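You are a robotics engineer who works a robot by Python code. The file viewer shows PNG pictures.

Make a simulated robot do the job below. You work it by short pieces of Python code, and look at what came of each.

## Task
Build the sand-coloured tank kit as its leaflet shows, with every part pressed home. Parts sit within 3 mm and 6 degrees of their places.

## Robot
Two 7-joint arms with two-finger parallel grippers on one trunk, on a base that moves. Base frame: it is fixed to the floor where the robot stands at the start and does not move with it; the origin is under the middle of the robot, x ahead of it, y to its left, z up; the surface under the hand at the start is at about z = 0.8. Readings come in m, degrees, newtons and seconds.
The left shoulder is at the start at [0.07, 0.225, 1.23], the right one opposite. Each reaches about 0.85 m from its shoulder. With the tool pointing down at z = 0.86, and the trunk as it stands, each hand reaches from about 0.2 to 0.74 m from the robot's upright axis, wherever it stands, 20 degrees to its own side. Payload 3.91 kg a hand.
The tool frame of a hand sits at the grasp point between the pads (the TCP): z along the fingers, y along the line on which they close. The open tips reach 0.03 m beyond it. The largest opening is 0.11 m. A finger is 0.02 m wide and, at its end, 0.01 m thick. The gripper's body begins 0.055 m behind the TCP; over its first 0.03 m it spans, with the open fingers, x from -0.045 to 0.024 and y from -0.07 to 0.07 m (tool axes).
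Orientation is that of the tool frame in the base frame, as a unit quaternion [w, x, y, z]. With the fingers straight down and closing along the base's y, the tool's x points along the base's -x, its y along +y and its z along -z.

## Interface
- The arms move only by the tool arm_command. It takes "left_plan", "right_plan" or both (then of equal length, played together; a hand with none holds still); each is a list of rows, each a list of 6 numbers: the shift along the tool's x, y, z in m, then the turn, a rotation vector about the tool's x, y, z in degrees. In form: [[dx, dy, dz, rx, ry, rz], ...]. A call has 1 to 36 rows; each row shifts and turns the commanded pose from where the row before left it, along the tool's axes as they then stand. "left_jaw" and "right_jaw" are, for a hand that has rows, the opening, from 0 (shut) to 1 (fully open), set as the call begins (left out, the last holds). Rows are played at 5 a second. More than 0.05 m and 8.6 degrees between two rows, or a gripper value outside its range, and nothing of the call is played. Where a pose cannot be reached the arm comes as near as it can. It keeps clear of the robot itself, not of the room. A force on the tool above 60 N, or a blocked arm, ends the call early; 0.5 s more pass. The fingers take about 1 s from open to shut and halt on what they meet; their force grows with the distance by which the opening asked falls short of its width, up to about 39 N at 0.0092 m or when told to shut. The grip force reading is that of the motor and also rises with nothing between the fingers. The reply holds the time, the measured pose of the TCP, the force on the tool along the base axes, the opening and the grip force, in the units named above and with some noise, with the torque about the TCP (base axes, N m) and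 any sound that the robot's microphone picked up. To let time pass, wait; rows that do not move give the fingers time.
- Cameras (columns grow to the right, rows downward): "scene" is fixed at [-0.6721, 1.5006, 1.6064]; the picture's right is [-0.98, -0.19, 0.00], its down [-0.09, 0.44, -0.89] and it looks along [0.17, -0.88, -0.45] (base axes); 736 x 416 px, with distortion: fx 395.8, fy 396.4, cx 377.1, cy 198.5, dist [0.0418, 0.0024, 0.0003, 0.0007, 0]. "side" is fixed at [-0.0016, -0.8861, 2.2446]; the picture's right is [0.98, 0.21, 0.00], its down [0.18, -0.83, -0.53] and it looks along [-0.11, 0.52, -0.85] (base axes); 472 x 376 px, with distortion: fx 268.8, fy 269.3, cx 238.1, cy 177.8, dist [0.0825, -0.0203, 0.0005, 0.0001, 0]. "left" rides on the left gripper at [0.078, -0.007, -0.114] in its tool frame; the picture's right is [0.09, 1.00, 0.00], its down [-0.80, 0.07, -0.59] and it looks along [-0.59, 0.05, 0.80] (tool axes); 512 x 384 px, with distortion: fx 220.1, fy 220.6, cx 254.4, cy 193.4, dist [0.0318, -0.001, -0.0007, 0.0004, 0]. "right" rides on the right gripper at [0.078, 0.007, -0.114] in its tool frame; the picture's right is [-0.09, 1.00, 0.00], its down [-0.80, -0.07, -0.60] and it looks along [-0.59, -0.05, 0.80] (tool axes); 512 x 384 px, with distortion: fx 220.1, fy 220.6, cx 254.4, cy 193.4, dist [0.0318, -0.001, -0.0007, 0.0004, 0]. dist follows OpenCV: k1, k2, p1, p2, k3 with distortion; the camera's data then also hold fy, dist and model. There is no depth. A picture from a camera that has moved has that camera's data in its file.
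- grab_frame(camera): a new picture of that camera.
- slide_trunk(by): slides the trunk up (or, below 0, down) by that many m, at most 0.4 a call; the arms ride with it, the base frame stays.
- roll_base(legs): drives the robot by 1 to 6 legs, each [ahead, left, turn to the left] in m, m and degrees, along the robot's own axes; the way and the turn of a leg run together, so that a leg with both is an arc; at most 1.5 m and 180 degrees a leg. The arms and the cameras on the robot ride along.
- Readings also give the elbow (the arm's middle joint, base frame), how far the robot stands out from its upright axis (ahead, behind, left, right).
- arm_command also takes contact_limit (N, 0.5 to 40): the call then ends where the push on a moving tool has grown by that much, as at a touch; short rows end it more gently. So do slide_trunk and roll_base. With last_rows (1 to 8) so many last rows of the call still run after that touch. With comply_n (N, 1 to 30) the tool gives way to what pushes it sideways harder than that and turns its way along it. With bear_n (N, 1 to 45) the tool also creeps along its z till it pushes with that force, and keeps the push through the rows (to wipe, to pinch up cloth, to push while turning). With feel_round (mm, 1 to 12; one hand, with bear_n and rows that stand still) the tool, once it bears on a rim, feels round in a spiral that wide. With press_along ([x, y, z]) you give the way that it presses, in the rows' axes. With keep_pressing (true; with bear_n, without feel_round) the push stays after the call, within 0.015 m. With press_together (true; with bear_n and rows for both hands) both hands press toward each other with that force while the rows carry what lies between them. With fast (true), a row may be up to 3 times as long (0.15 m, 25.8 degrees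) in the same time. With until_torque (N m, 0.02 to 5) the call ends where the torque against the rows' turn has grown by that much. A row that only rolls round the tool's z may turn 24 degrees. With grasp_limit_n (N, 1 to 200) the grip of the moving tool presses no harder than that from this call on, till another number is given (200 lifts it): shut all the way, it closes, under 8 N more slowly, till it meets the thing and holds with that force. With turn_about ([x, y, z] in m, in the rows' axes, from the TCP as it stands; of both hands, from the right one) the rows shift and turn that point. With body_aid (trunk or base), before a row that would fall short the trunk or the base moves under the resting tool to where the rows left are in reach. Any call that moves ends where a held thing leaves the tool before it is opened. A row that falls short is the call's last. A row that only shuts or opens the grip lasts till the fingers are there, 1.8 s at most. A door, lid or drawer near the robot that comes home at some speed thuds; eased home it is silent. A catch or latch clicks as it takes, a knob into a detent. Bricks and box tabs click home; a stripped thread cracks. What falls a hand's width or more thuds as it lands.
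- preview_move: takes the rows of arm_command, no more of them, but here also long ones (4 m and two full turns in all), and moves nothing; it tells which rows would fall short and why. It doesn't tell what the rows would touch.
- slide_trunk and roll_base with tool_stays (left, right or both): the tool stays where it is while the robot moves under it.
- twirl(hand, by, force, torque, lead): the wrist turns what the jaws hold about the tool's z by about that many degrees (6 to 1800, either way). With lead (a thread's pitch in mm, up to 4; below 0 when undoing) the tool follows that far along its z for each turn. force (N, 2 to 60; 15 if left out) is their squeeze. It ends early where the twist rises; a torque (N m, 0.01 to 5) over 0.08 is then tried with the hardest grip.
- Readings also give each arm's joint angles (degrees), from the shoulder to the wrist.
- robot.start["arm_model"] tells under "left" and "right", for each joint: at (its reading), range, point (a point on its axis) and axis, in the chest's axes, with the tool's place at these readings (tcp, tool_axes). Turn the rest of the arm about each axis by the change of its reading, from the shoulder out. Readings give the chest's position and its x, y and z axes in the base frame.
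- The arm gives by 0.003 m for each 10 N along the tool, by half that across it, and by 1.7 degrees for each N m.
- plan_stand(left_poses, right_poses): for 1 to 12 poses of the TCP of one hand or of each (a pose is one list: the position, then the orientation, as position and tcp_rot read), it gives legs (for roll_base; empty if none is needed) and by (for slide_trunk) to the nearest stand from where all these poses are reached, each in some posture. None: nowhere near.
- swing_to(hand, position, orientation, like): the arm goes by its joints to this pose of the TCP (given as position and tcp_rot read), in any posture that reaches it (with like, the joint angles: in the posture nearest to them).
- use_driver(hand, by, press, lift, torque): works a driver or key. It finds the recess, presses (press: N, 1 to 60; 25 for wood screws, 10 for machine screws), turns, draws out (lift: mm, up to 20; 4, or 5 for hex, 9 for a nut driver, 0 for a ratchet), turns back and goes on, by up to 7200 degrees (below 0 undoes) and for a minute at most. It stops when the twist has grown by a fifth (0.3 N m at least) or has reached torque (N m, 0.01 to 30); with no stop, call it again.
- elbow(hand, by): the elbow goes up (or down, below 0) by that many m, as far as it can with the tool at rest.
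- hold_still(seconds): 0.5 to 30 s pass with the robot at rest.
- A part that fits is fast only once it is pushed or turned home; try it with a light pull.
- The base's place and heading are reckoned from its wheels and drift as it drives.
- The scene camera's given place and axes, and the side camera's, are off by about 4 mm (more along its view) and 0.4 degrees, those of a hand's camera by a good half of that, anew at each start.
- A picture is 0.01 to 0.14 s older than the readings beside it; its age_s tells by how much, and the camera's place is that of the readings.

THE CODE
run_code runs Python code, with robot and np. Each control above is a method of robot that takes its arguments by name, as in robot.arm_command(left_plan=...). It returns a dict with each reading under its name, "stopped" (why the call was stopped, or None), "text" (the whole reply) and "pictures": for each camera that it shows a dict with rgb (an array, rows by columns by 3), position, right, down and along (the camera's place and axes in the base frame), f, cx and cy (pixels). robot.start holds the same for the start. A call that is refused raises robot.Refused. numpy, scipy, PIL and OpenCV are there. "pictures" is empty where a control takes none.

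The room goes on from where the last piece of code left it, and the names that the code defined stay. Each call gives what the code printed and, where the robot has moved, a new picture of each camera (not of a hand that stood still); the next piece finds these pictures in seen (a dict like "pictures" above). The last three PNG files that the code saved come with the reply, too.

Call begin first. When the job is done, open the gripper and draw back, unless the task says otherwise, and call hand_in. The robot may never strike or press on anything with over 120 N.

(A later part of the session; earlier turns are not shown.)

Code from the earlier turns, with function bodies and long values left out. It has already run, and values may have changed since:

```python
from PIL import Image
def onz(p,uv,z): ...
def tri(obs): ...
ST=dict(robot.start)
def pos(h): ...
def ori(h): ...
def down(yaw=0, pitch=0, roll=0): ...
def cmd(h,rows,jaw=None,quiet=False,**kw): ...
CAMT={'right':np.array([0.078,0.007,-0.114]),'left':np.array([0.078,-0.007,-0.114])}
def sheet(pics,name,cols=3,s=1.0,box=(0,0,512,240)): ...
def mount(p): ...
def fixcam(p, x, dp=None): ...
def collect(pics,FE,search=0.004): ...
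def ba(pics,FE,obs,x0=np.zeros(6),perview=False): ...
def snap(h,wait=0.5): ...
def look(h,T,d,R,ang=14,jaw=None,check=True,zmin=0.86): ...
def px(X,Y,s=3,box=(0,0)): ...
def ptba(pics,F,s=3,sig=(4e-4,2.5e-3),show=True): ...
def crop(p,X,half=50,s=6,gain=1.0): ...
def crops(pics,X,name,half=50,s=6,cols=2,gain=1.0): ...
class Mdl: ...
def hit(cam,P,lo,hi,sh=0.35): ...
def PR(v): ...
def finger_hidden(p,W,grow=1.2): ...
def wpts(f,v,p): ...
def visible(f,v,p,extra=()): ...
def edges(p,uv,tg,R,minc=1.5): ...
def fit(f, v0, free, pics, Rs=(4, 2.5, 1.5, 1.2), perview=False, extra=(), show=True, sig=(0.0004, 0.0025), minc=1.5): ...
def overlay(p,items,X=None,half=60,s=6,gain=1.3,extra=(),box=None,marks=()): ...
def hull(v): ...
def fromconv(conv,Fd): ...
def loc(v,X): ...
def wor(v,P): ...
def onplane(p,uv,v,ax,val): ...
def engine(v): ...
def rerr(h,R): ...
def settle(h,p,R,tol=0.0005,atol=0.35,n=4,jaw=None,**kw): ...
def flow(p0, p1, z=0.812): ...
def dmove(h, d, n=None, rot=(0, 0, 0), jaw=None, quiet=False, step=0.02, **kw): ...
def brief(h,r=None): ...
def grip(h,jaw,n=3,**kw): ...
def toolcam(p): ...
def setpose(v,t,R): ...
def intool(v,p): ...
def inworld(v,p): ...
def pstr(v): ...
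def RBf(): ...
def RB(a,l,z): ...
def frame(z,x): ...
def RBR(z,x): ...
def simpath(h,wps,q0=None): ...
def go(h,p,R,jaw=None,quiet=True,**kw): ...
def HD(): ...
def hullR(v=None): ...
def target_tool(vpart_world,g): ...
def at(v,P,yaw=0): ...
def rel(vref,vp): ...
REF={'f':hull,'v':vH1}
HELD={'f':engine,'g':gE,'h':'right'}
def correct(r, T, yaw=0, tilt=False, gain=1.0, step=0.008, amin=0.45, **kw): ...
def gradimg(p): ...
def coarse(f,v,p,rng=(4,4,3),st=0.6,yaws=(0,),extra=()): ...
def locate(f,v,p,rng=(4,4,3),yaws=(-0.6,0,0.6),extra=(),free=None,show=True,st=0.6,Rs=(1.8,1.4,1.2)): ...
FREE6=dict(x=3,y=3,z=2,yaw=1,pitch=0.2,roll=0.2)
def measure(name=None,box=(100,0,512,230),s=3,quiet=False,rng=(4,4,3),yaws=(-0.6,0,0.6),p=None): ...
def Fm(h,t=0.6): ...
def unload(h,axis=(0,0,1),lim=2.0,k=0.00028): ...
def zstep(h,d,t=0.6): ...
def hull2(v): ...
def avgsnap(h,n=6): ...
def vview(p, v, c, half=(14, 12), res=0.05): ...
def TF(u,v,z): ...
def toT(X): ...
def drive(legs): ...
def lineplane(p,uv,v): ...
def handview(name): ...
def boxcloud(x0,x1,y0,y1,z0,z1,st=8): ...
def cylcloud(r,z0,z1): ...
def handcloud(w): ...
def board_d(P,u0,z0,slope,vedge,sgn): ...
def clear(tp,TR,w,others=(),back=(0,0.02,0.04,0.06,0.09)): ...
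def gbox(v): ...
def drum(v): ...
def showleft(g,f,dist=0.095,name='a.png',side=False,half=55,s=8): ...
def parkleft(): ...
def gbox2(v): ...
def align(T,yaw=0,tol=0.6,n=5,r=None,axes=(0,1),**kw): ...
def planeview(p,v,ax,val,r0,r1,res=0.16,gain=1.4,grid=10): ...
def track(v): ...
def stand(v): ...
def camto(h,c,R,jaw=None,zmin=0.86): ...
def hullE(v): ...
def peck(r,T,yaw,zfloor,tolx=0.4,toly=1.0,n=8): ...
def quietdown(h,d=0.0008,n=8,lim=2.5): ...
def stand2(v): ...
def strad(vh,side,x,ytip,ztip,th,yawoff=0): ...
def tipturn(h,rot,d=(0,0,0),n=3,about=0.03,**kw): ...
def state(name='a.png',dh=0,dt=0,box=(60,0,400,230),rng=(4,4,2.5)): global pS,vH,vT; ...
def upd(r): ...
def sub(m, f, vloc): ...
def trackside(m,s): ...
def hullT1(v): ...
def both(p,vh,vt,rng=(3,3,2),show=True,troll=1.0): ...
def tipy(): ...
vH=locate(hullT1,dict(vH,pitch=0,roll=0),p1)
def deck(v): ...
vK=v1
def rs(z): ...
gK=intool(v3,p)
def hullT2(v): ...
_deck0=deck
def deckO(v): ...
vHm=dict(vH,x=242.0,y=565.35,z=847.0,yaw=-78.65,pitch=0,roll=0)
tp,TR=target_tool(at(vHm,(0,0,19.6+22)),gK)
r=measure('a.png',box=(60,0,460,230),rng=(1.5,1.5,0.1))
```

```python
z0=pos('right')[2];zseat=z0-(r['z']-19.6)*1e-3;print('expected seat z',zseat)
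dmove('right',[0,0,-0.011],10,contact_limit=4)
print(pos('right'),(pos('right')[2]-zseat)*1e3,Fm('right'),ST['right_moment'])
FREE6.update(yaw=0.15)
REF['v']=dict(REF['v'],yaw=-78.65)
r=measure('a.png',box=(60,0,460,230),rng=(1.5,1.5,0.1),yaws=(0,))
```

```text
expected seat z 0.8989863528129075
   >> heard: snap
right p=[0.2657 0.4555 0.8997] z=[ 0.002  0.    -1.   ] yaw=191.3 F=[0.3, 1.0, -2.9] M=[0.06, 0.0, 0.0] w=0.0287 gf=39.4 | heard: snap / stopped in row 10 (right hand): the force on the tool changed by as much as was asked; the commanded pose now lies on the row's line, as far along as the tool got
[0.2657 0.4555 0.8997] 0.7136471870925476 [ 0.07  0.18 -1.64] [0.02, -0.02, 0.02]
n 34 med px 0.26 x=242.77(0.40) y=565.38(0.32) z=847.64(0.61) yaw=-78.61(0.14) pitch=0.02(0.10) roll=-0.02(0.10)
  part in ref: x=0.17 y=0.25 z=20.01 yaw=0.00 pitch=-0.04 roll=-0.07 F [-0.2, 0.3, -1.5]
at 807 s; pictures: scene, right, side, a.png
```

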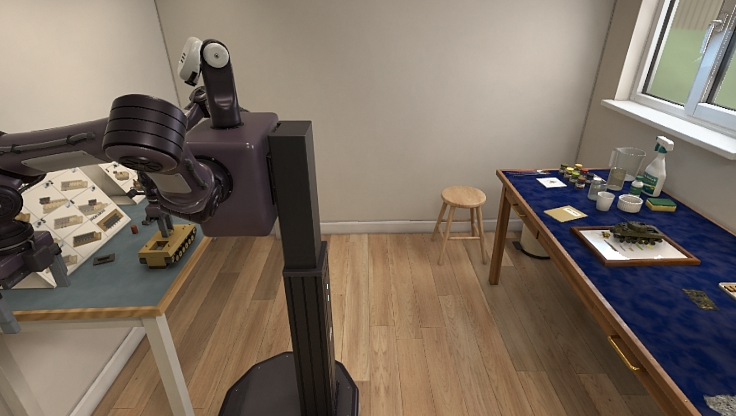

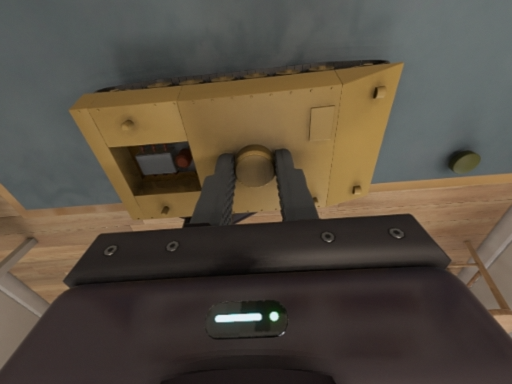

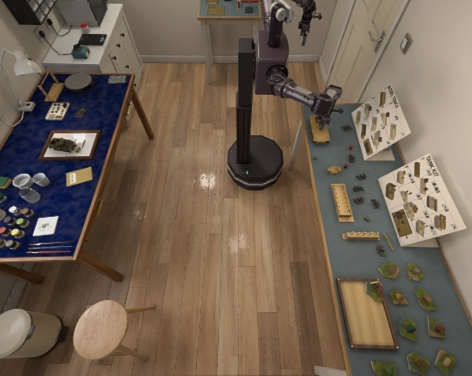

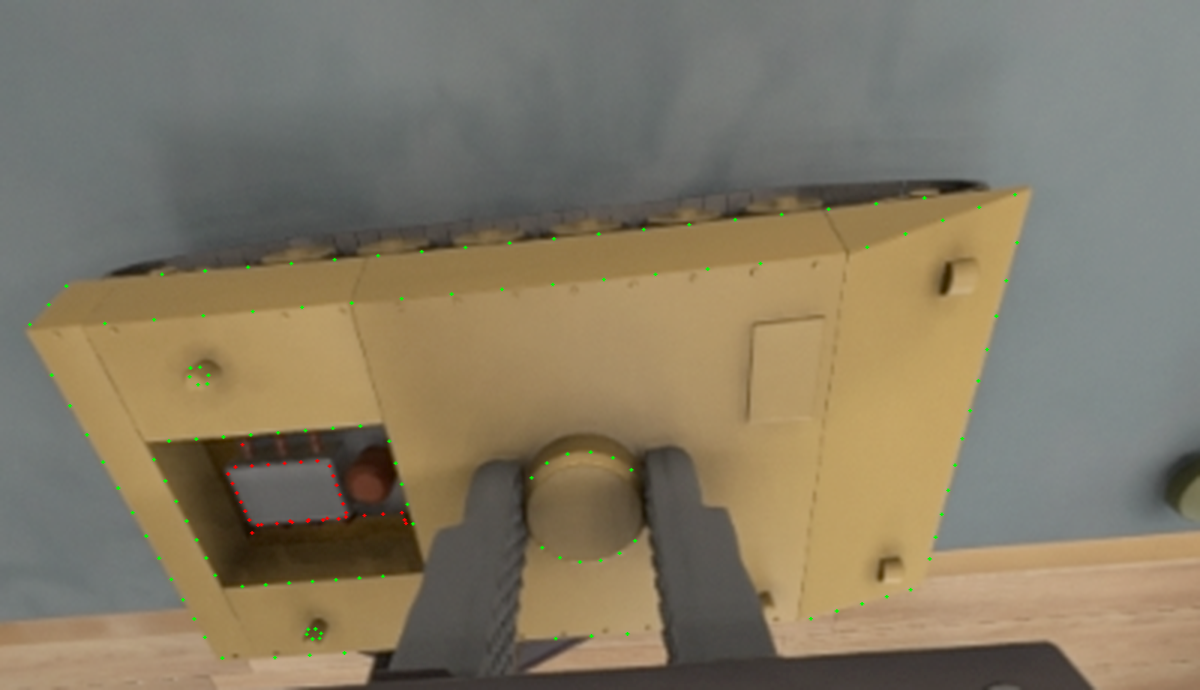

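```python
cmd('right',[[0,0,0,0,0,0]]*6,bear_n=18)
print(pos('right'),Fm('right'))
unload('right',lim=1.5)
grip('right',0.4,3)
dmove('right',[0,0,0.05],5,quiet=True)
p=snap('right')
vD=dict(vK);vD.update(at(REF['v'],(0,0,19.6)));vD.update(pitch=0,roll=0)
FREE6.update(z=2,yaw=1,pitch=0.2,roll=0.2)
vD=locate(deckO,vD,p,rng=(2.5,2.5,2));print(pstr(vD))
Image.fromarray(overlay(p,[(deckO,vD)],box=(60,0,460,230),s=3)).save('a.png')
```

```text
right p=[0.2658 0.4553 0.8996] z=[ 0.004  0.    -1.   ] yaw=191.3 F=[-1.1, -2.5, 16.5] M=[-0.01, 0.09, 0.02] w=0.0287 gf=39.1
[0.2658 0.4553 0.8996] [-0.93 -2.21 16.16]
unloaded [1.59 1.28 1.26] [0.2654 0.4554 0.8997]
right p=[0.265  0.4537 0.8985] z=[ 0.002 -0.002 -1.   ] yaw=190.8 F=[0.5, -0.3, 1.9] M=[-0.01, 0.03, -0.02] w=0.0436 gf=0.0
n 127 med px 0.09 x=243.48(0.08) y=565.39(0.08) z=867.85(0.17) yaw=-78.65(0.04) pitch=-0.09(0.08) roll=0.00(0.12)
x=243.48 y=565.39 z=867.85 yaw=-78.65 pitch=-0.09 roll=0.00
at 817 s; pictures: scene, right, side, a.png
```

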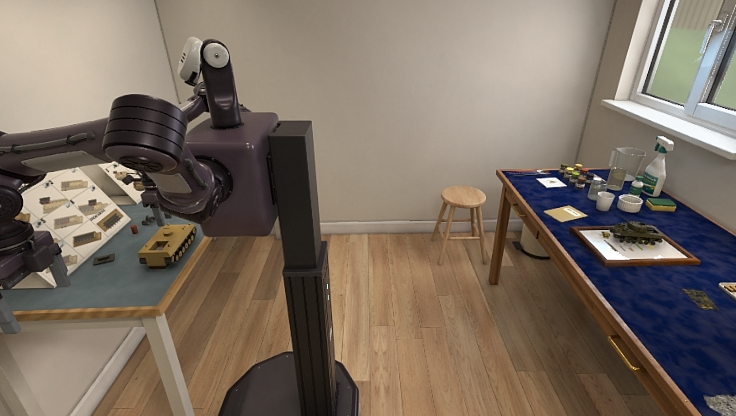

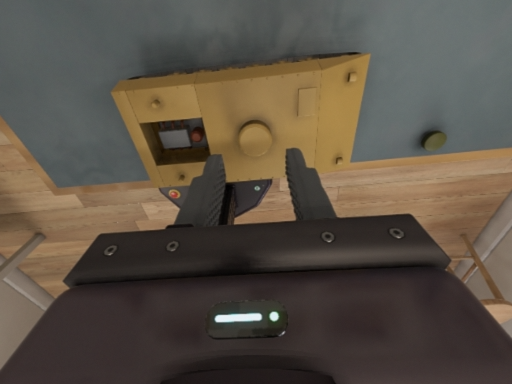

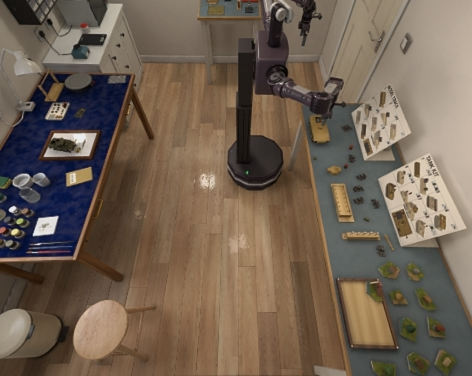

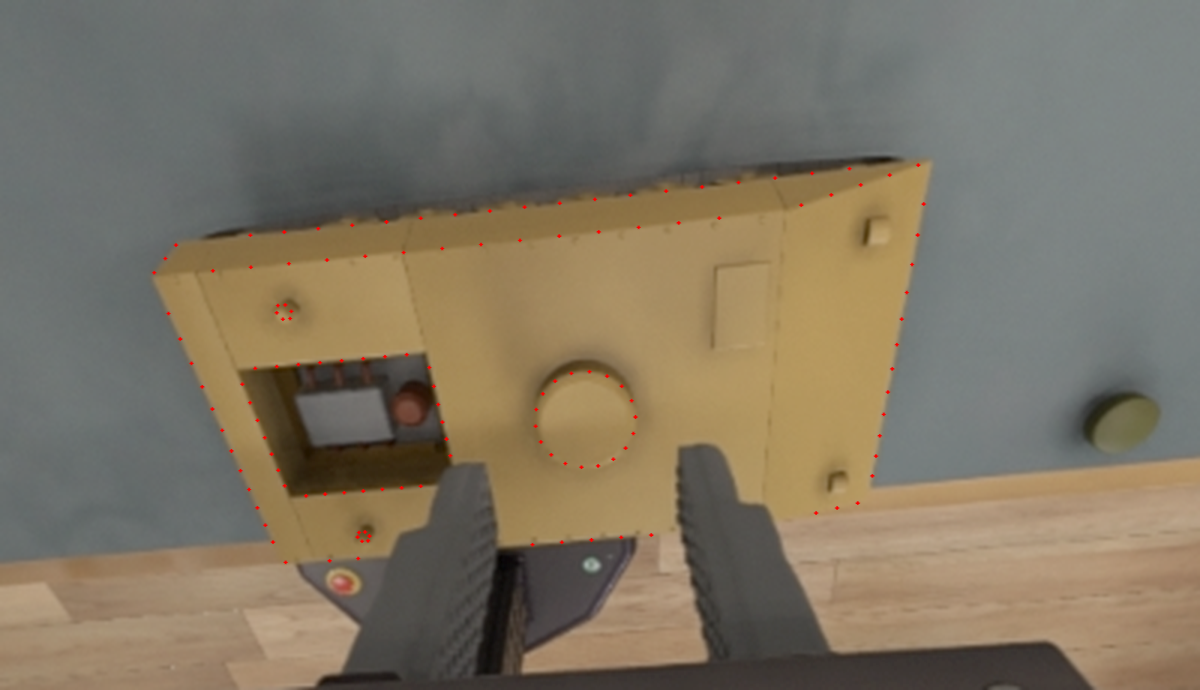

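```python
def lookc(T,d,R,ang=14,w=None,cmin=0.02,zmin=0.85,jaw=None):
    dirc=R@np.array([-np.sin(np.radians(ang)),0,np.cos(np.radians(ang))])
    p=np.array(T)-dirc*d-R@CAMT['right']
    c=clear(p,R,w or ST['right_grip_width'],back=(0,))
    if c<cmin: print('too near',c);return None
    return look('right',T,d,R,ang,jaw=jaw,zmin=zmin)
go('right',pos('right')+[0,0,0.04],ori('right'))
Gc=np.array([0.455,0.543,0.805]);GR=[]
go('right',[0.40,0.543,0.97],down(191,-20))
for R,d in [(down(191,-25),0.2),(down(191,-45),0.22)]:
    p=lookc(Gc,d,R)
    if p is not None: GR.append(p)
go('right',pos('right')+[0,0,0.03],ori('right'))
cv=crops(GR,Gc,'a.png',half=55,s=6,gain=1.5)
```

```text
too low 0.8336267083230737
too low 0.8295280329191858
Traceback (most recent call last):
  File "code111", line 14, in <module>
    cv=crops(GR,Gc,'a.png',half=55,s=6,gain=1.5)
  File "code20", line 20, in crops
    cs=[crop(p,X,half,s,gain) for p in pics];sheet([c[0] for c in cs],name,cols)
                                             ~~~~~^^^^^^^^^^^^^^^^^^^^^^^^^^^^^^
  File "code12", line 15, in sheet
    im=np.vstack([np.hstack(ims[i:i+cols]) for i in range(0,len(ims),cols)])
ValueError: need at least one array to concatenate
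at 820 s; pictures: scene, right, side
```

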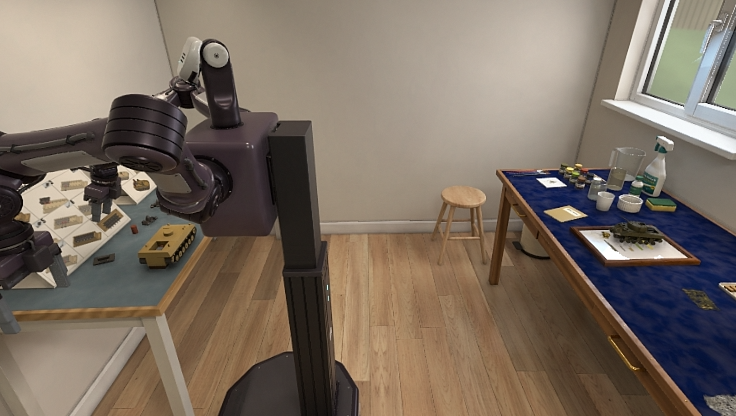

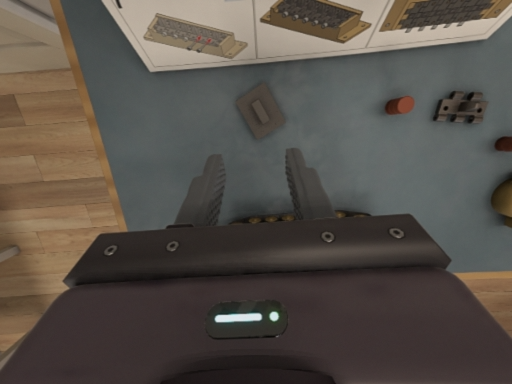

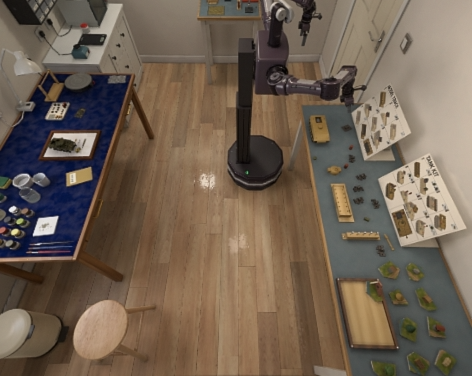

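```python
p=snap('right');GR=[p]
Gc=onz(p,(260,110),0.806);print(Gc,toT(Gc))
for R,d in [(down(191,-10),0.205),(down(260,0),0.195),(down(280,-25),0.215),(down(290,15),0.19)]:
    p=lookc(Gc,d,R,zmin=0.835)
    if p is not None: GR.append(p)
cv=crops(GR,Gc,'a.png',half=45,s=6,gain=1.5,cols=2)
print(len(GR))
```

```text
[0.4582 0.5463 0.806 ] [0.5656 0.4342 0.806 ]
5
at 831 s; pictures: scene, right, side, a.png
```

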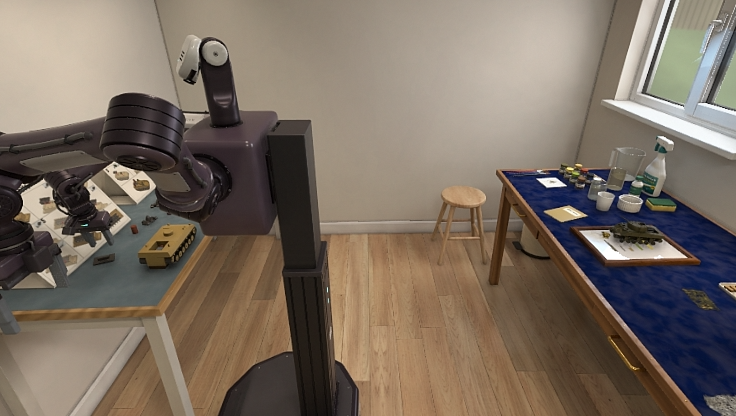

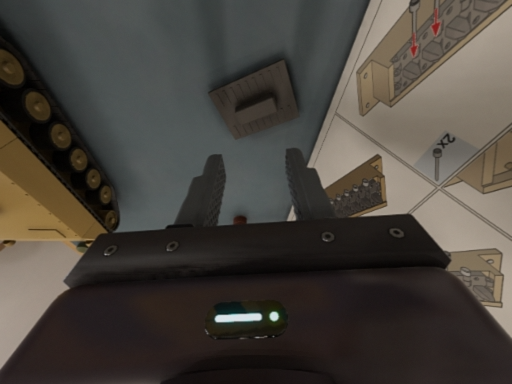

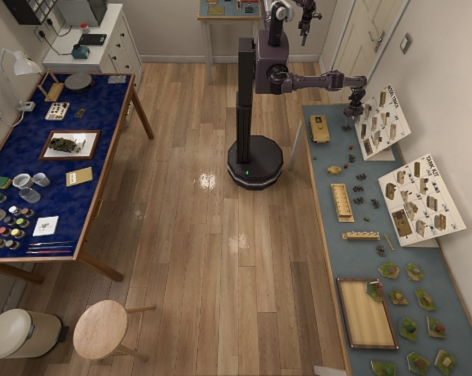

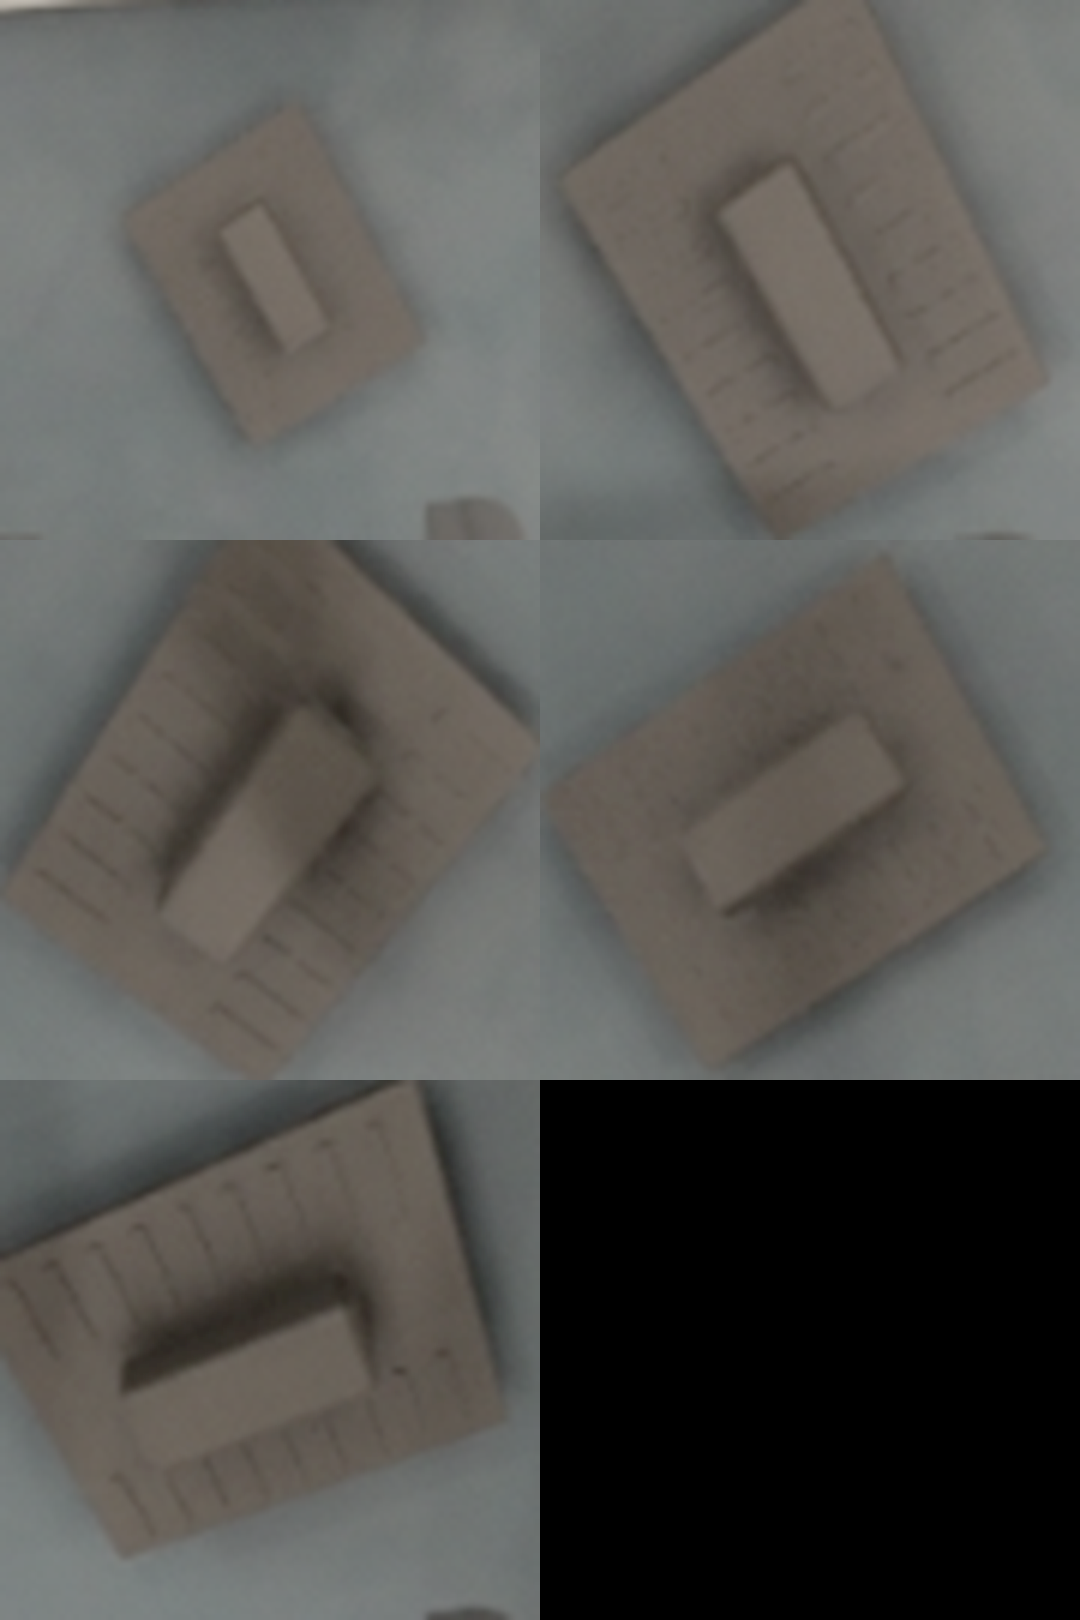

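```python
def triconv(cv,pics,D):
    out={}
    for k,l in D.items():
        ob=[cv(*xy) for xy in l];X,e=tri([(pics[i],uv) for i,uv in ob]);out[k]=X;print(k,X,np.abs(e).max())
    return out
X=triconv(cv,GR,{'A':[(296,101),(1049,849),(509,1419)],'B':[(124,216),(562,178),(886,552)],'C':[(254,447),(545,795)],'D':[(423,345),(1049,381),(710,1073),(125,1559)],
'a':[(262,202),(792,160),(909,780),(370,1382)],'b':[(221,229),(719,210),(860,713),(342,1302)],'c':[(288,353),(838,409),(680,843),(121,1393)],'d':[(328,328),(901,366),(724,911),(153,1469)]})
c=(X['A']+X['B']+X['C']+X['D'])/4;ex=(X['A']+X['B']-X['C']-X['D'])/2
vG=dict(x=c[0]*1e3,y=c[1]*1e3,z=c[2]*1e3,yaw=np.degrees(np.arctan2(ex[1],ex[0])),pitch=0,roll=0)
for k in X: print(k,np.round(loc(vG,X[k]),1))
def grille(v):
    m=Mdl();a=v['L']/2;b=v['W']/2;l=v['l']/2;w=v['w']/2;hx=v['hx']
    m.rect(-a,a,-b,b,0,12);m.rect(hx-l,hx+l,-w,w,v['h'],[9,4,9,4])
    m.block(hx-l+.2,hx+l-.2,-w+.2,w-.2,0,v['h']-.2);m.block(-a+.2,a-.2,-b+.2,b-.2,-2,-0.2)
    return m
vG.update(L=np.linalg.norm(ex)*1e3,W=np.linalg.norm(X['A']-X['B'])*1e3,l=30,w=10,hx=0,h=loc(vG,X['a'])[2])
vG,csG=fit(grille,vG,dict(x=1,y=1,z=1.5,yaw=1,pitch=0.3,roll=0.3,L=1,W=1,l=1,w=1,hx=1,h=1.5),GR,Rs=(2.5,1.8,1.4,1.2),perview=True)
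sheet([overlay(p,[(grille,vG)],X=Gc,half=55,s=5,gain=1.5) for p in csG[1:]],'a.png',cols=2)
```

```text
A [0.4932 0.5449 0.8052] 0.7
B [0.4658 0.5816 0.805 ] 1.1
C [0.4189 0.5457 0.8056] 0.4
D [0.4465 0.5089 0.8048] 1.2
a [0.4712 0.5503 0.8135] 2.0
b [0.4643 0.5588 0.8127] 1.7
c [0.4404 0.54   0.8122] 1.4
d [0.4471 0.5316 0.8137] 2.1
A [ 29.2 -22.9   0. ]
B [29.8 22.9 -0.1]
C [-29.2  22.9   0.5]
D [-29.8 -22.9  -0.4]
a [15.  -5.3  8.4]
b [14.8  5.8  7.6]
c [-15.6   5.4   7.1]
d [-15.5  -5.4   8.5]
n 365 med px 0.16 x=455.71(0.21) y=545.28(0.23) z=805.69(0.68) yaw=37.48(0.12) pitch=0.05(0.25) roll=-0.54(0.20) L=59.43(0.23) W=46.06(0.17) l=30.50(0.19) w=11.37(0.09) hx=-0.25(0.11) h=8.65(0.19)
at 831 s; pictures: a.png
```

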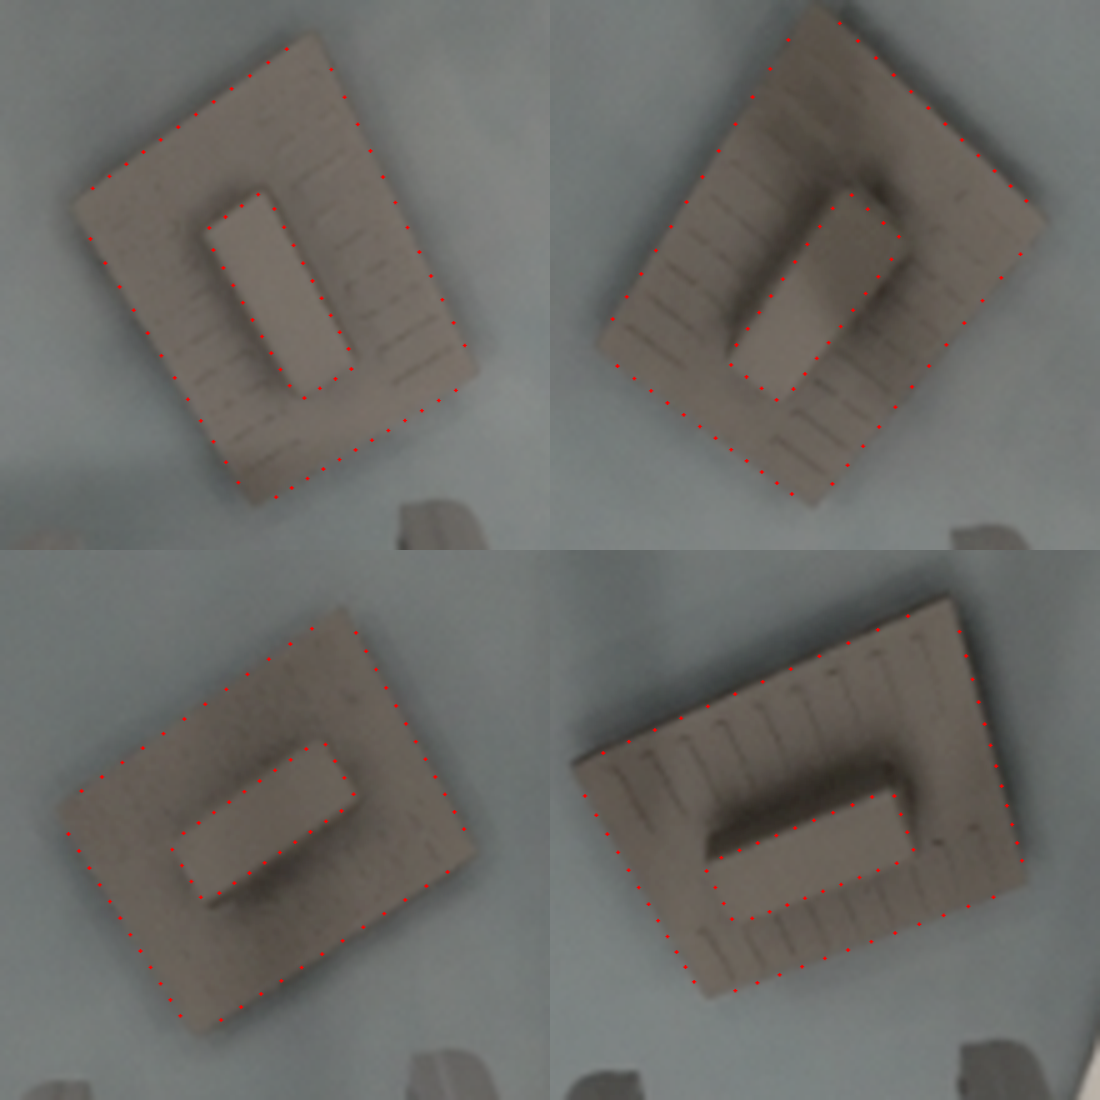

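```python
TIP=0.032
def above(f,v,P,yawoff,jaw,hz=0.035,rng=(3,3,2),free=None,name=None,yaws=(-1,0,1)):
    R=down(v['yaw']+yawoff);tp=wor(v,P)+[0,0,TIP+hz]
    print('clear',clear(wor(v,P)+[0,0,TIP],R,jaw*0.11))
    go('right',tp,R,jaw=jaw)
    p=snap('right');v1=locate(f,dict(v,pitch=0,roll=0),p,rng,yaws,free=free)
    print('shift',pstr(rel(v,v1)))
    if name: Image.fromarray(overlay(p,[(f,v1)],X=wor(v1,P),half=70,s=6,gain=1.5)).save(name)
    return v1,p
go('right',pos('right')+[-0.02,0,0.04],down(300))
vG1,p=above(grille,vG,(0,0,0),270,0.4,hz=0.025,free=dict(x=3,y=3,z=1,yaw=2,pitch=0.2,roll=0.2),name='a.png')
```

```text
clear 0.020009341387693697
n 61 med px 0.16 x=456.28(0.13) y=545.41(0.13) z=805.28(0.37) yaw=37.62(0.25) pitch=0.02(0.19) roll=-0.24(0.18)
shift x=0.53 y=-0.24 z=-0.41 yaw=0.14 pitch=-0.03 roll=0.30
at 835 s; pictures: scene, right, side, a.png
```

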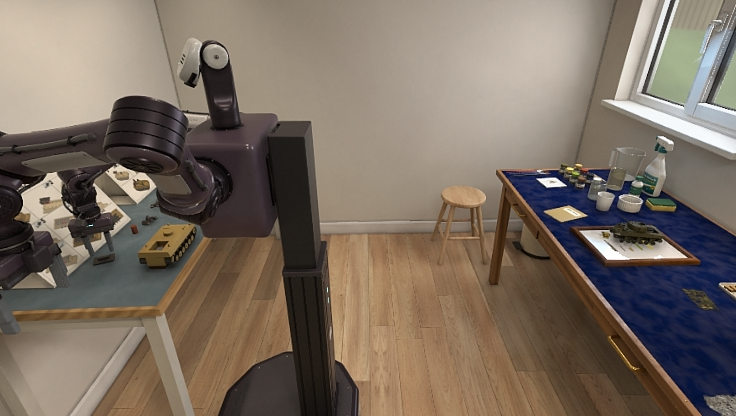

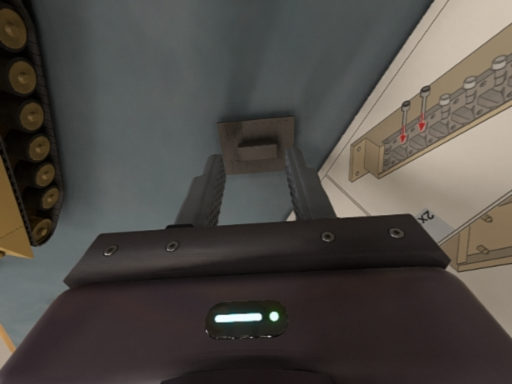

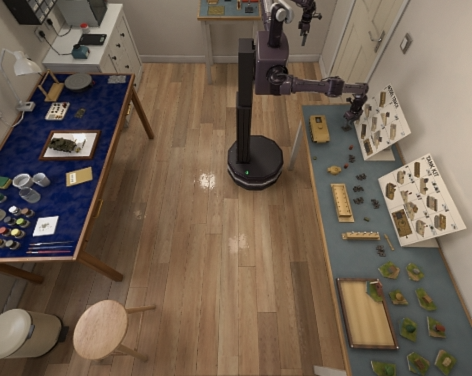

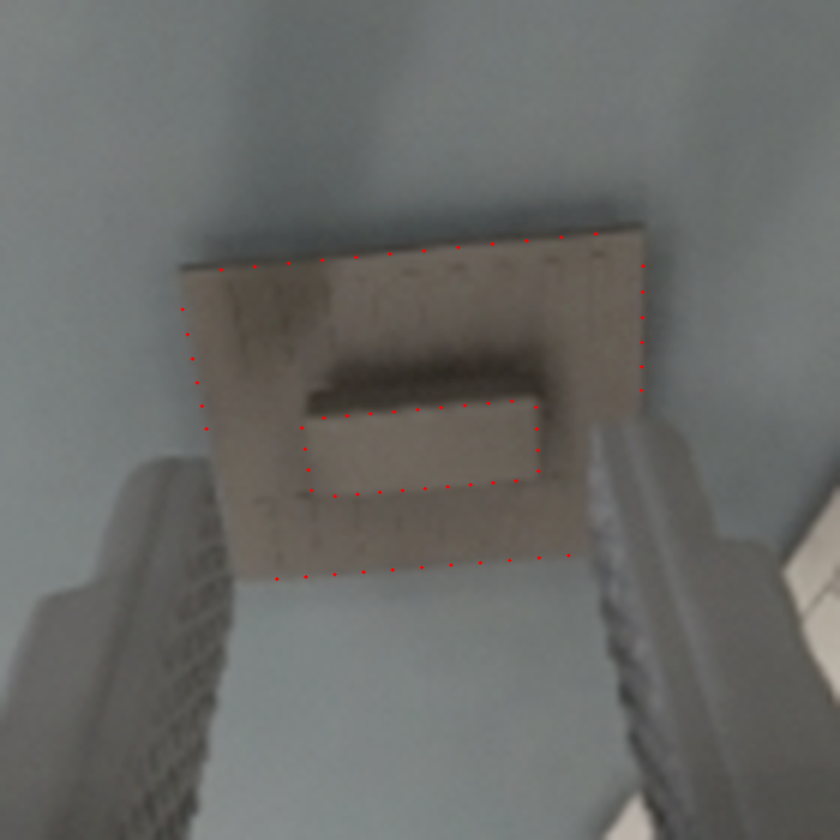

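```python
vG=vG1;FG=dict(x=3,y=3,z=1,yaw=2,pitch=0.3,roll=0.3)
go('right',wor(vG,(0,0,0))+[0,0,TIP+0.006],down(vG['yaw']+270),jaw=0.35)
dmove('right',[0,0,-0.010],7,contact_limit=2.5)
print(Fm('right'))
unload('right',lim=0.8)
dmove('right',[0,0,0.0006],2,quiet=True)
p=snap('right');v1=locate(grille,vG,p,(2,2,2),free=FG);print('tcp in part',loc(v1,p['tp']))
grip('right',0.0,3,grasp_limit_n=25);print(Fm('right'))
dmove('right',[0,0,0.03],5);print(Fm('right'))
gG=intool(v1,p)
p=avgsnap('right',3);v2=locate(grille,inworld(gG,p),p,(2,2,2),free=dict(FG,pitch=1,roll=1));gG=intool(v2,p);print(pstr(gG))
Image.fromarray(overlay(p,[(grille,v2)],X=wor(v2,(0,0,0)),half=70,s=6,gain=1.5)).save('a.png')
```

```text
right p=[0.4561 0.546  0.8372] z=[ 0.003 -0.004 -1.   ] yaw=307.6 F=[-0.7, 0.2, 0.2] M=[0.01, 0.03, -0.01] w=0.0387 gf=0.1 | stopped in row 7 (right hand): the force on the tool changed by as much as was asked; the commanded pose now lies on the row's line, as far along as the tool got
[-0.11  0.04 -0.09]
unloaded [0.18 0.09 0.39] [0.4562 0.546  0.8374]
n 53 med px 0.15 x=455.52(0.13) y=544.91(0.20) z=805.41(0.38) yaw=37.48(0.26) pitch=-0.01(0.29) roll=-0.63(0.23)
tcp in part [ 0.1052 -0.179  31.3877]
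right p=[0.4554 0.5448 0.8371] z=[ 0.003  0.001 -1.   ] yaw=307.5 F=[0.0, 0.0, 2.2] M=[0.06, 0.0, 0.0] w=0.0309 gf=22.9
[0.02 0.3  2.32]
right p=[0.4567 0.5454 0.8678] z=[ 0.003  0.001 -1.   ] yaw=307.5 F=[0.3, 0.5, 0.3] M=[0.0, -0.03, 0.02] w=0.0309 gf=23.0
[-0.05 -0.11  0.14]
n 45 med px 0.13 x=456.14(0.15) y=545.38(0.16) z=836.18(0.32) yaw=37.37(0.55) pitch=-0.06(0.85) roll=-1.18(0.31)
x=-0.06 y=-0.37 z=31.52 yaw=90.31 pitch=-0.14 roll=178.85
at 845 s; pictures: scene, right, side, a.png
```

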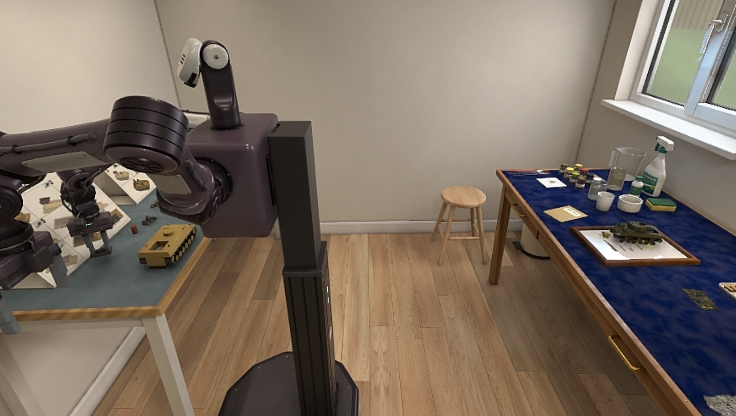

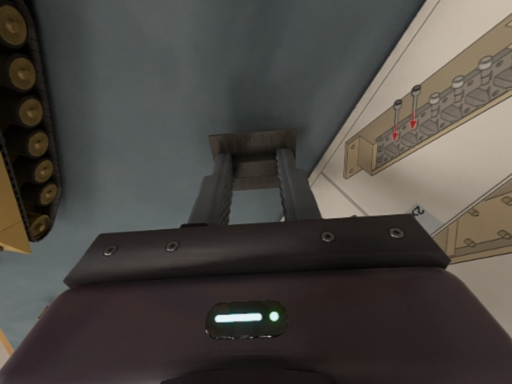

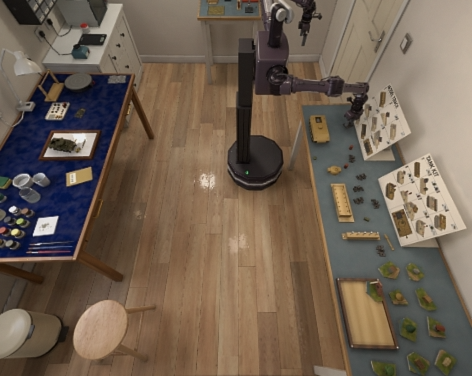

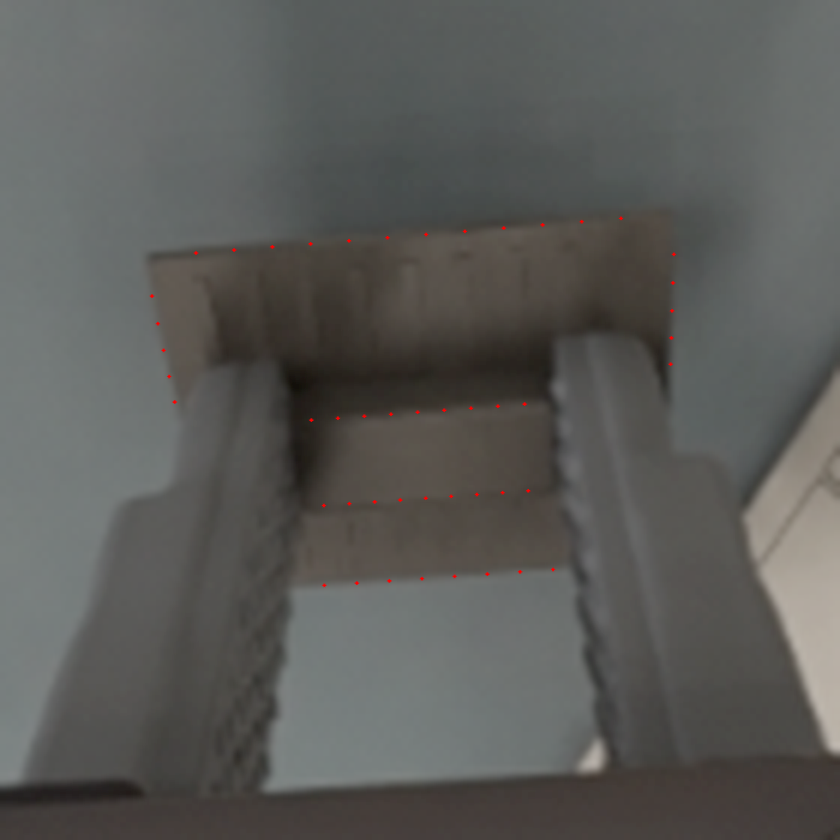

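```python
go('right',pos('right')+[-0.04,0,0.12],ori('right'))
go('right',RB(0.44,-0.05,1.08),down(191))
pl,pr,vw=showleft(gG,grille,dist=0.105)
pl=avgsnap('left',4)
c,o=crop(pl,wor(vw,(0,0,-3)),half=70,s=7,gain=1.8);Image.fromarray(c).save('a.png')
v2=locate(grille,vw,pr,(2,2,2),free=dict(FG,pitch=1,roll=1));print(pstr(intool(v2,pr)))
```

```text
n 47 med px 0.19 x=268.20(0.31) y=656.56(0.39) z=1078.77(0.13) yaw=124.70(0.95) pitch=89.85(0.91) roll=-156.12(0.90)
x=2.34 y=1.17 z=28.01 yaw=90.29 pitch=-0.08 roll=179.87
at 861 s; pictures: scene, right, left, side, a.png
```

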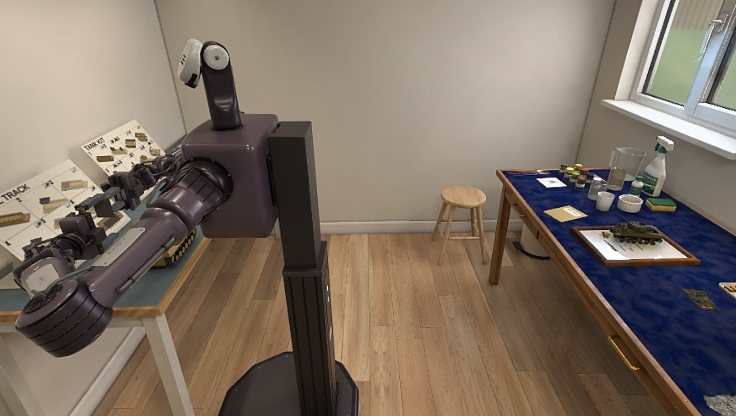

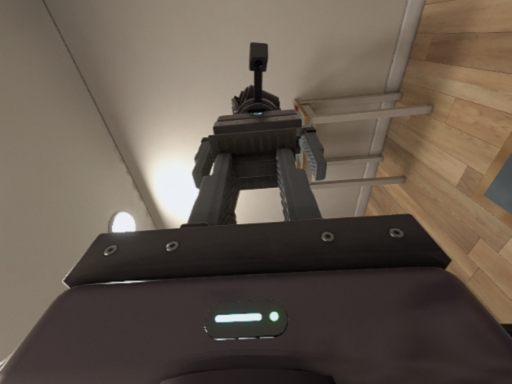

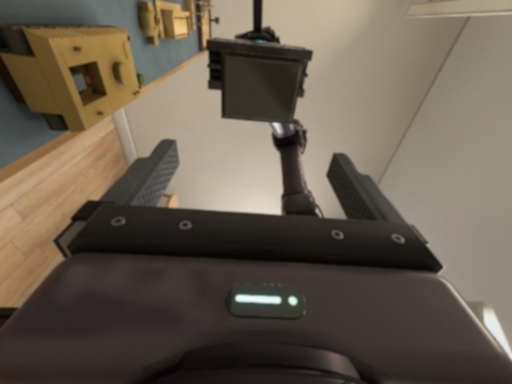

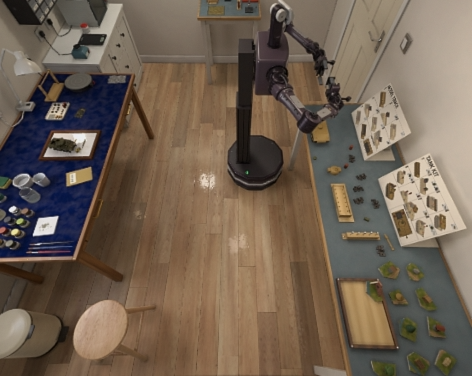

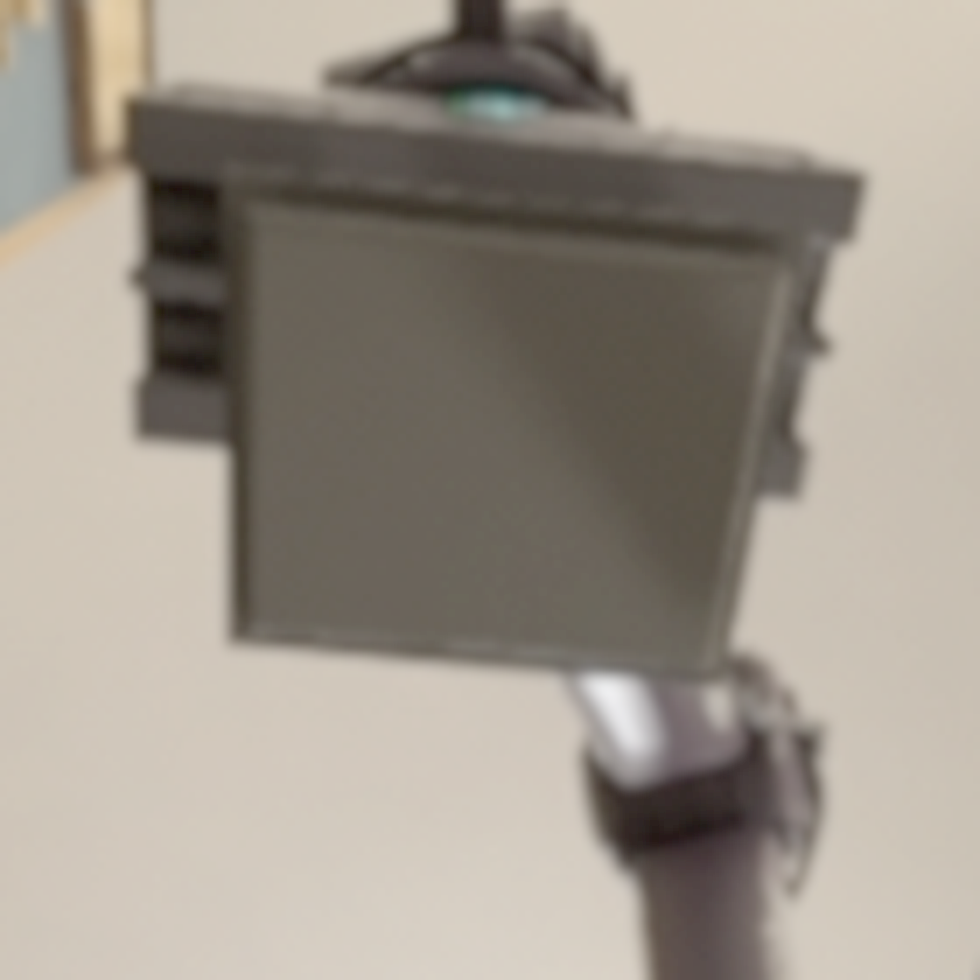

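```python
parkleft()
go('right',RB(0.44,-0.05,1.06),down(191))
gG=dict(gG,pitch=0,roll=180,yaw=90.1)
tp,TR=target_tool(at(vD,(40,0,25)),gG)
go('right',tp+[0,0,0.04],TR);go('right',tp,TR)
p=avgsnap('right',3);v2=locate(grille,inworld(gG,p),p,(2,2,2),free=dict(FG,z=0.5));print(pstr(intool(v2,p)));gG=intool(v2,p)
HELD.update(f=grille,g=gG,h='right');REF.update(f=deckO,v=vD,z=vD['z'])
r=measure('a.png',box=(120,20,500,230),rng=(3,3,2),p=p)
```

```text
n 44 med px 0.25 x=253.80(0.14) y=526.60(0.10) z=894.01(0.30) yaw=-78.70(0.31) pitch=-0.07(0.30) roll=0.06(0.29)
x=0.47 y=-0.40 z=32.09 yaw=90.59 pitch=0.04 roll=179.84
n 110 med px 0.12 x=241.66(0.10) y=566.44(0.07) z=867.99(0.24) yaw=-78.57(0.04) pitch=-0.05(0.08) roll=0.03(0.10)
  part in ref: x=41.47 y=4.01 z=25.98 yaw=-0.12 pitch=-0.01 roll=0.03 F [0.6, -0.3, -0.1]
at 873 s; pictures: scene, right, left, side, a.png
```

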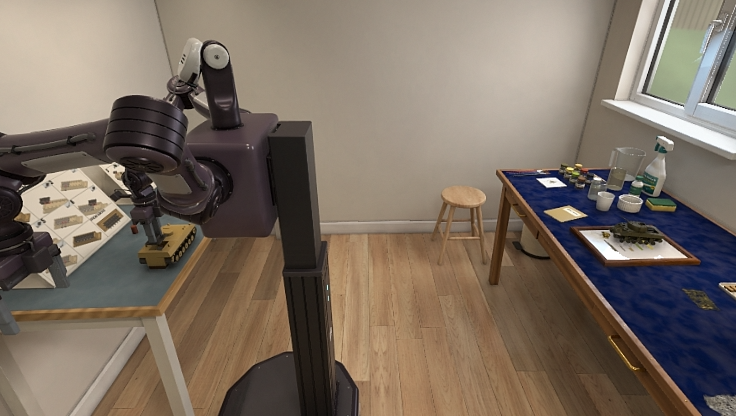

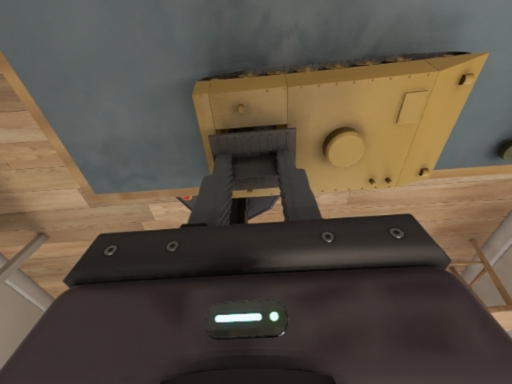

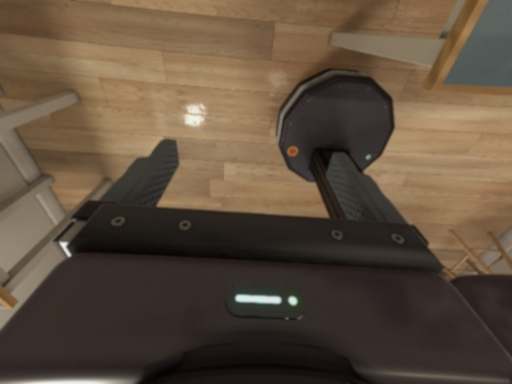

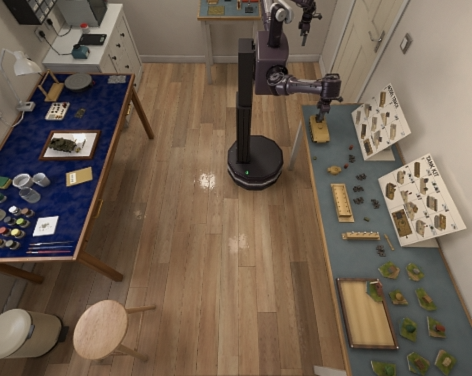

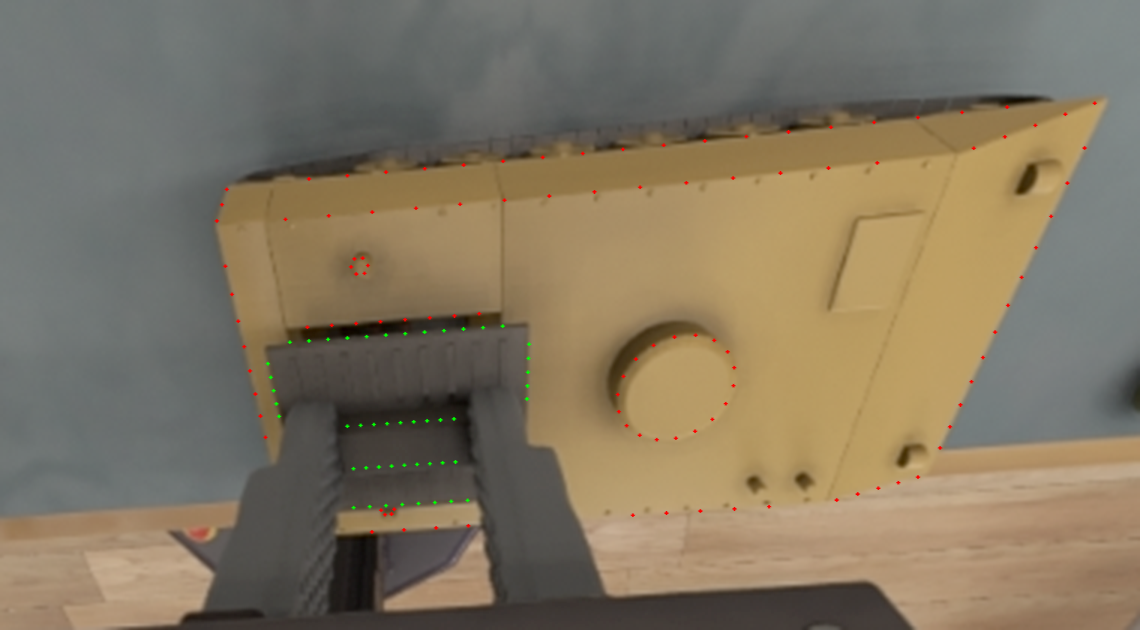

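```python
gG.update(x=0.15,yaw=90.25,pitch=0,roll=180,z=32);HELD['g']=gG
r=measure(quiet=True,p=p)
correct(r,(40,0,10),0);r=measure(quiet=True,rng=(3,3,2))
r=align((40,0,10),0,tol=0.5,r=r)
z0=pos('right')[2]-r['z']*1e-3
dmove('right',[0,0,-0.012],10,contact_limit=4)
print('plate top above deck',(pos('right')[2]-z0)*1e3,Fm('right'))
r=measure('a.png',box=(120,20,500,230),rng=(2,2,2))
```

```text
part in ref: x=41.49 y=3.69 z=26.08 yaw=0.22 pitch=0.03 roll=0.19 F [0.6, -0.3, -0.1]
  part in ref: x=39.32 y=-1.06 z=8.45 yaw=0.25 pitch=-0.02 roll=0.17 F [0.2, 0.2, -0.6]
  part in ref: x=39.77 y=0.56 z=10.07 yaw=0.22 pitch=-0.06 roll=0.16 F [0.3, -1.3, -0.2]
  part in ref: x=40.00 y=-0.44 z=10.63 yaw=0.23 pitch=-0.04 roll=0.15 F [0.2, 0.1, -0.9]
right p=[0.2507 0.5271 0.9034] z=[ 0.002 -0.002 -1.   ] yaw=191.8 F=[0.2, 0.2, 0.6] M=[0.01, -0.01, 0.02] w=0.0309 gf=22.9 | stopped in row 8 (right hand): the force on the tool changed by as much as was asked; the commanded pose now lies on the row's line, as far along as the tool got
plate top above deck 3.925694997365059 [ 0.14 -0.14  0.4 ]
n 94 med px 0.16 x=242.36(0.10) y=564.57(0.07) z=867.64(0.20) yaw=-78.49(0.04) pitch=-0.14(0.07) roll=0.09(0.10)
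  part in ref: x=39.49 y=1.12 z=3.56 yaw=0.02 pitch=-0.13 roll=0.17 F [0.1, -1.0, 0.0]
at 880 s; pictures: scene, right, side, a.png
```

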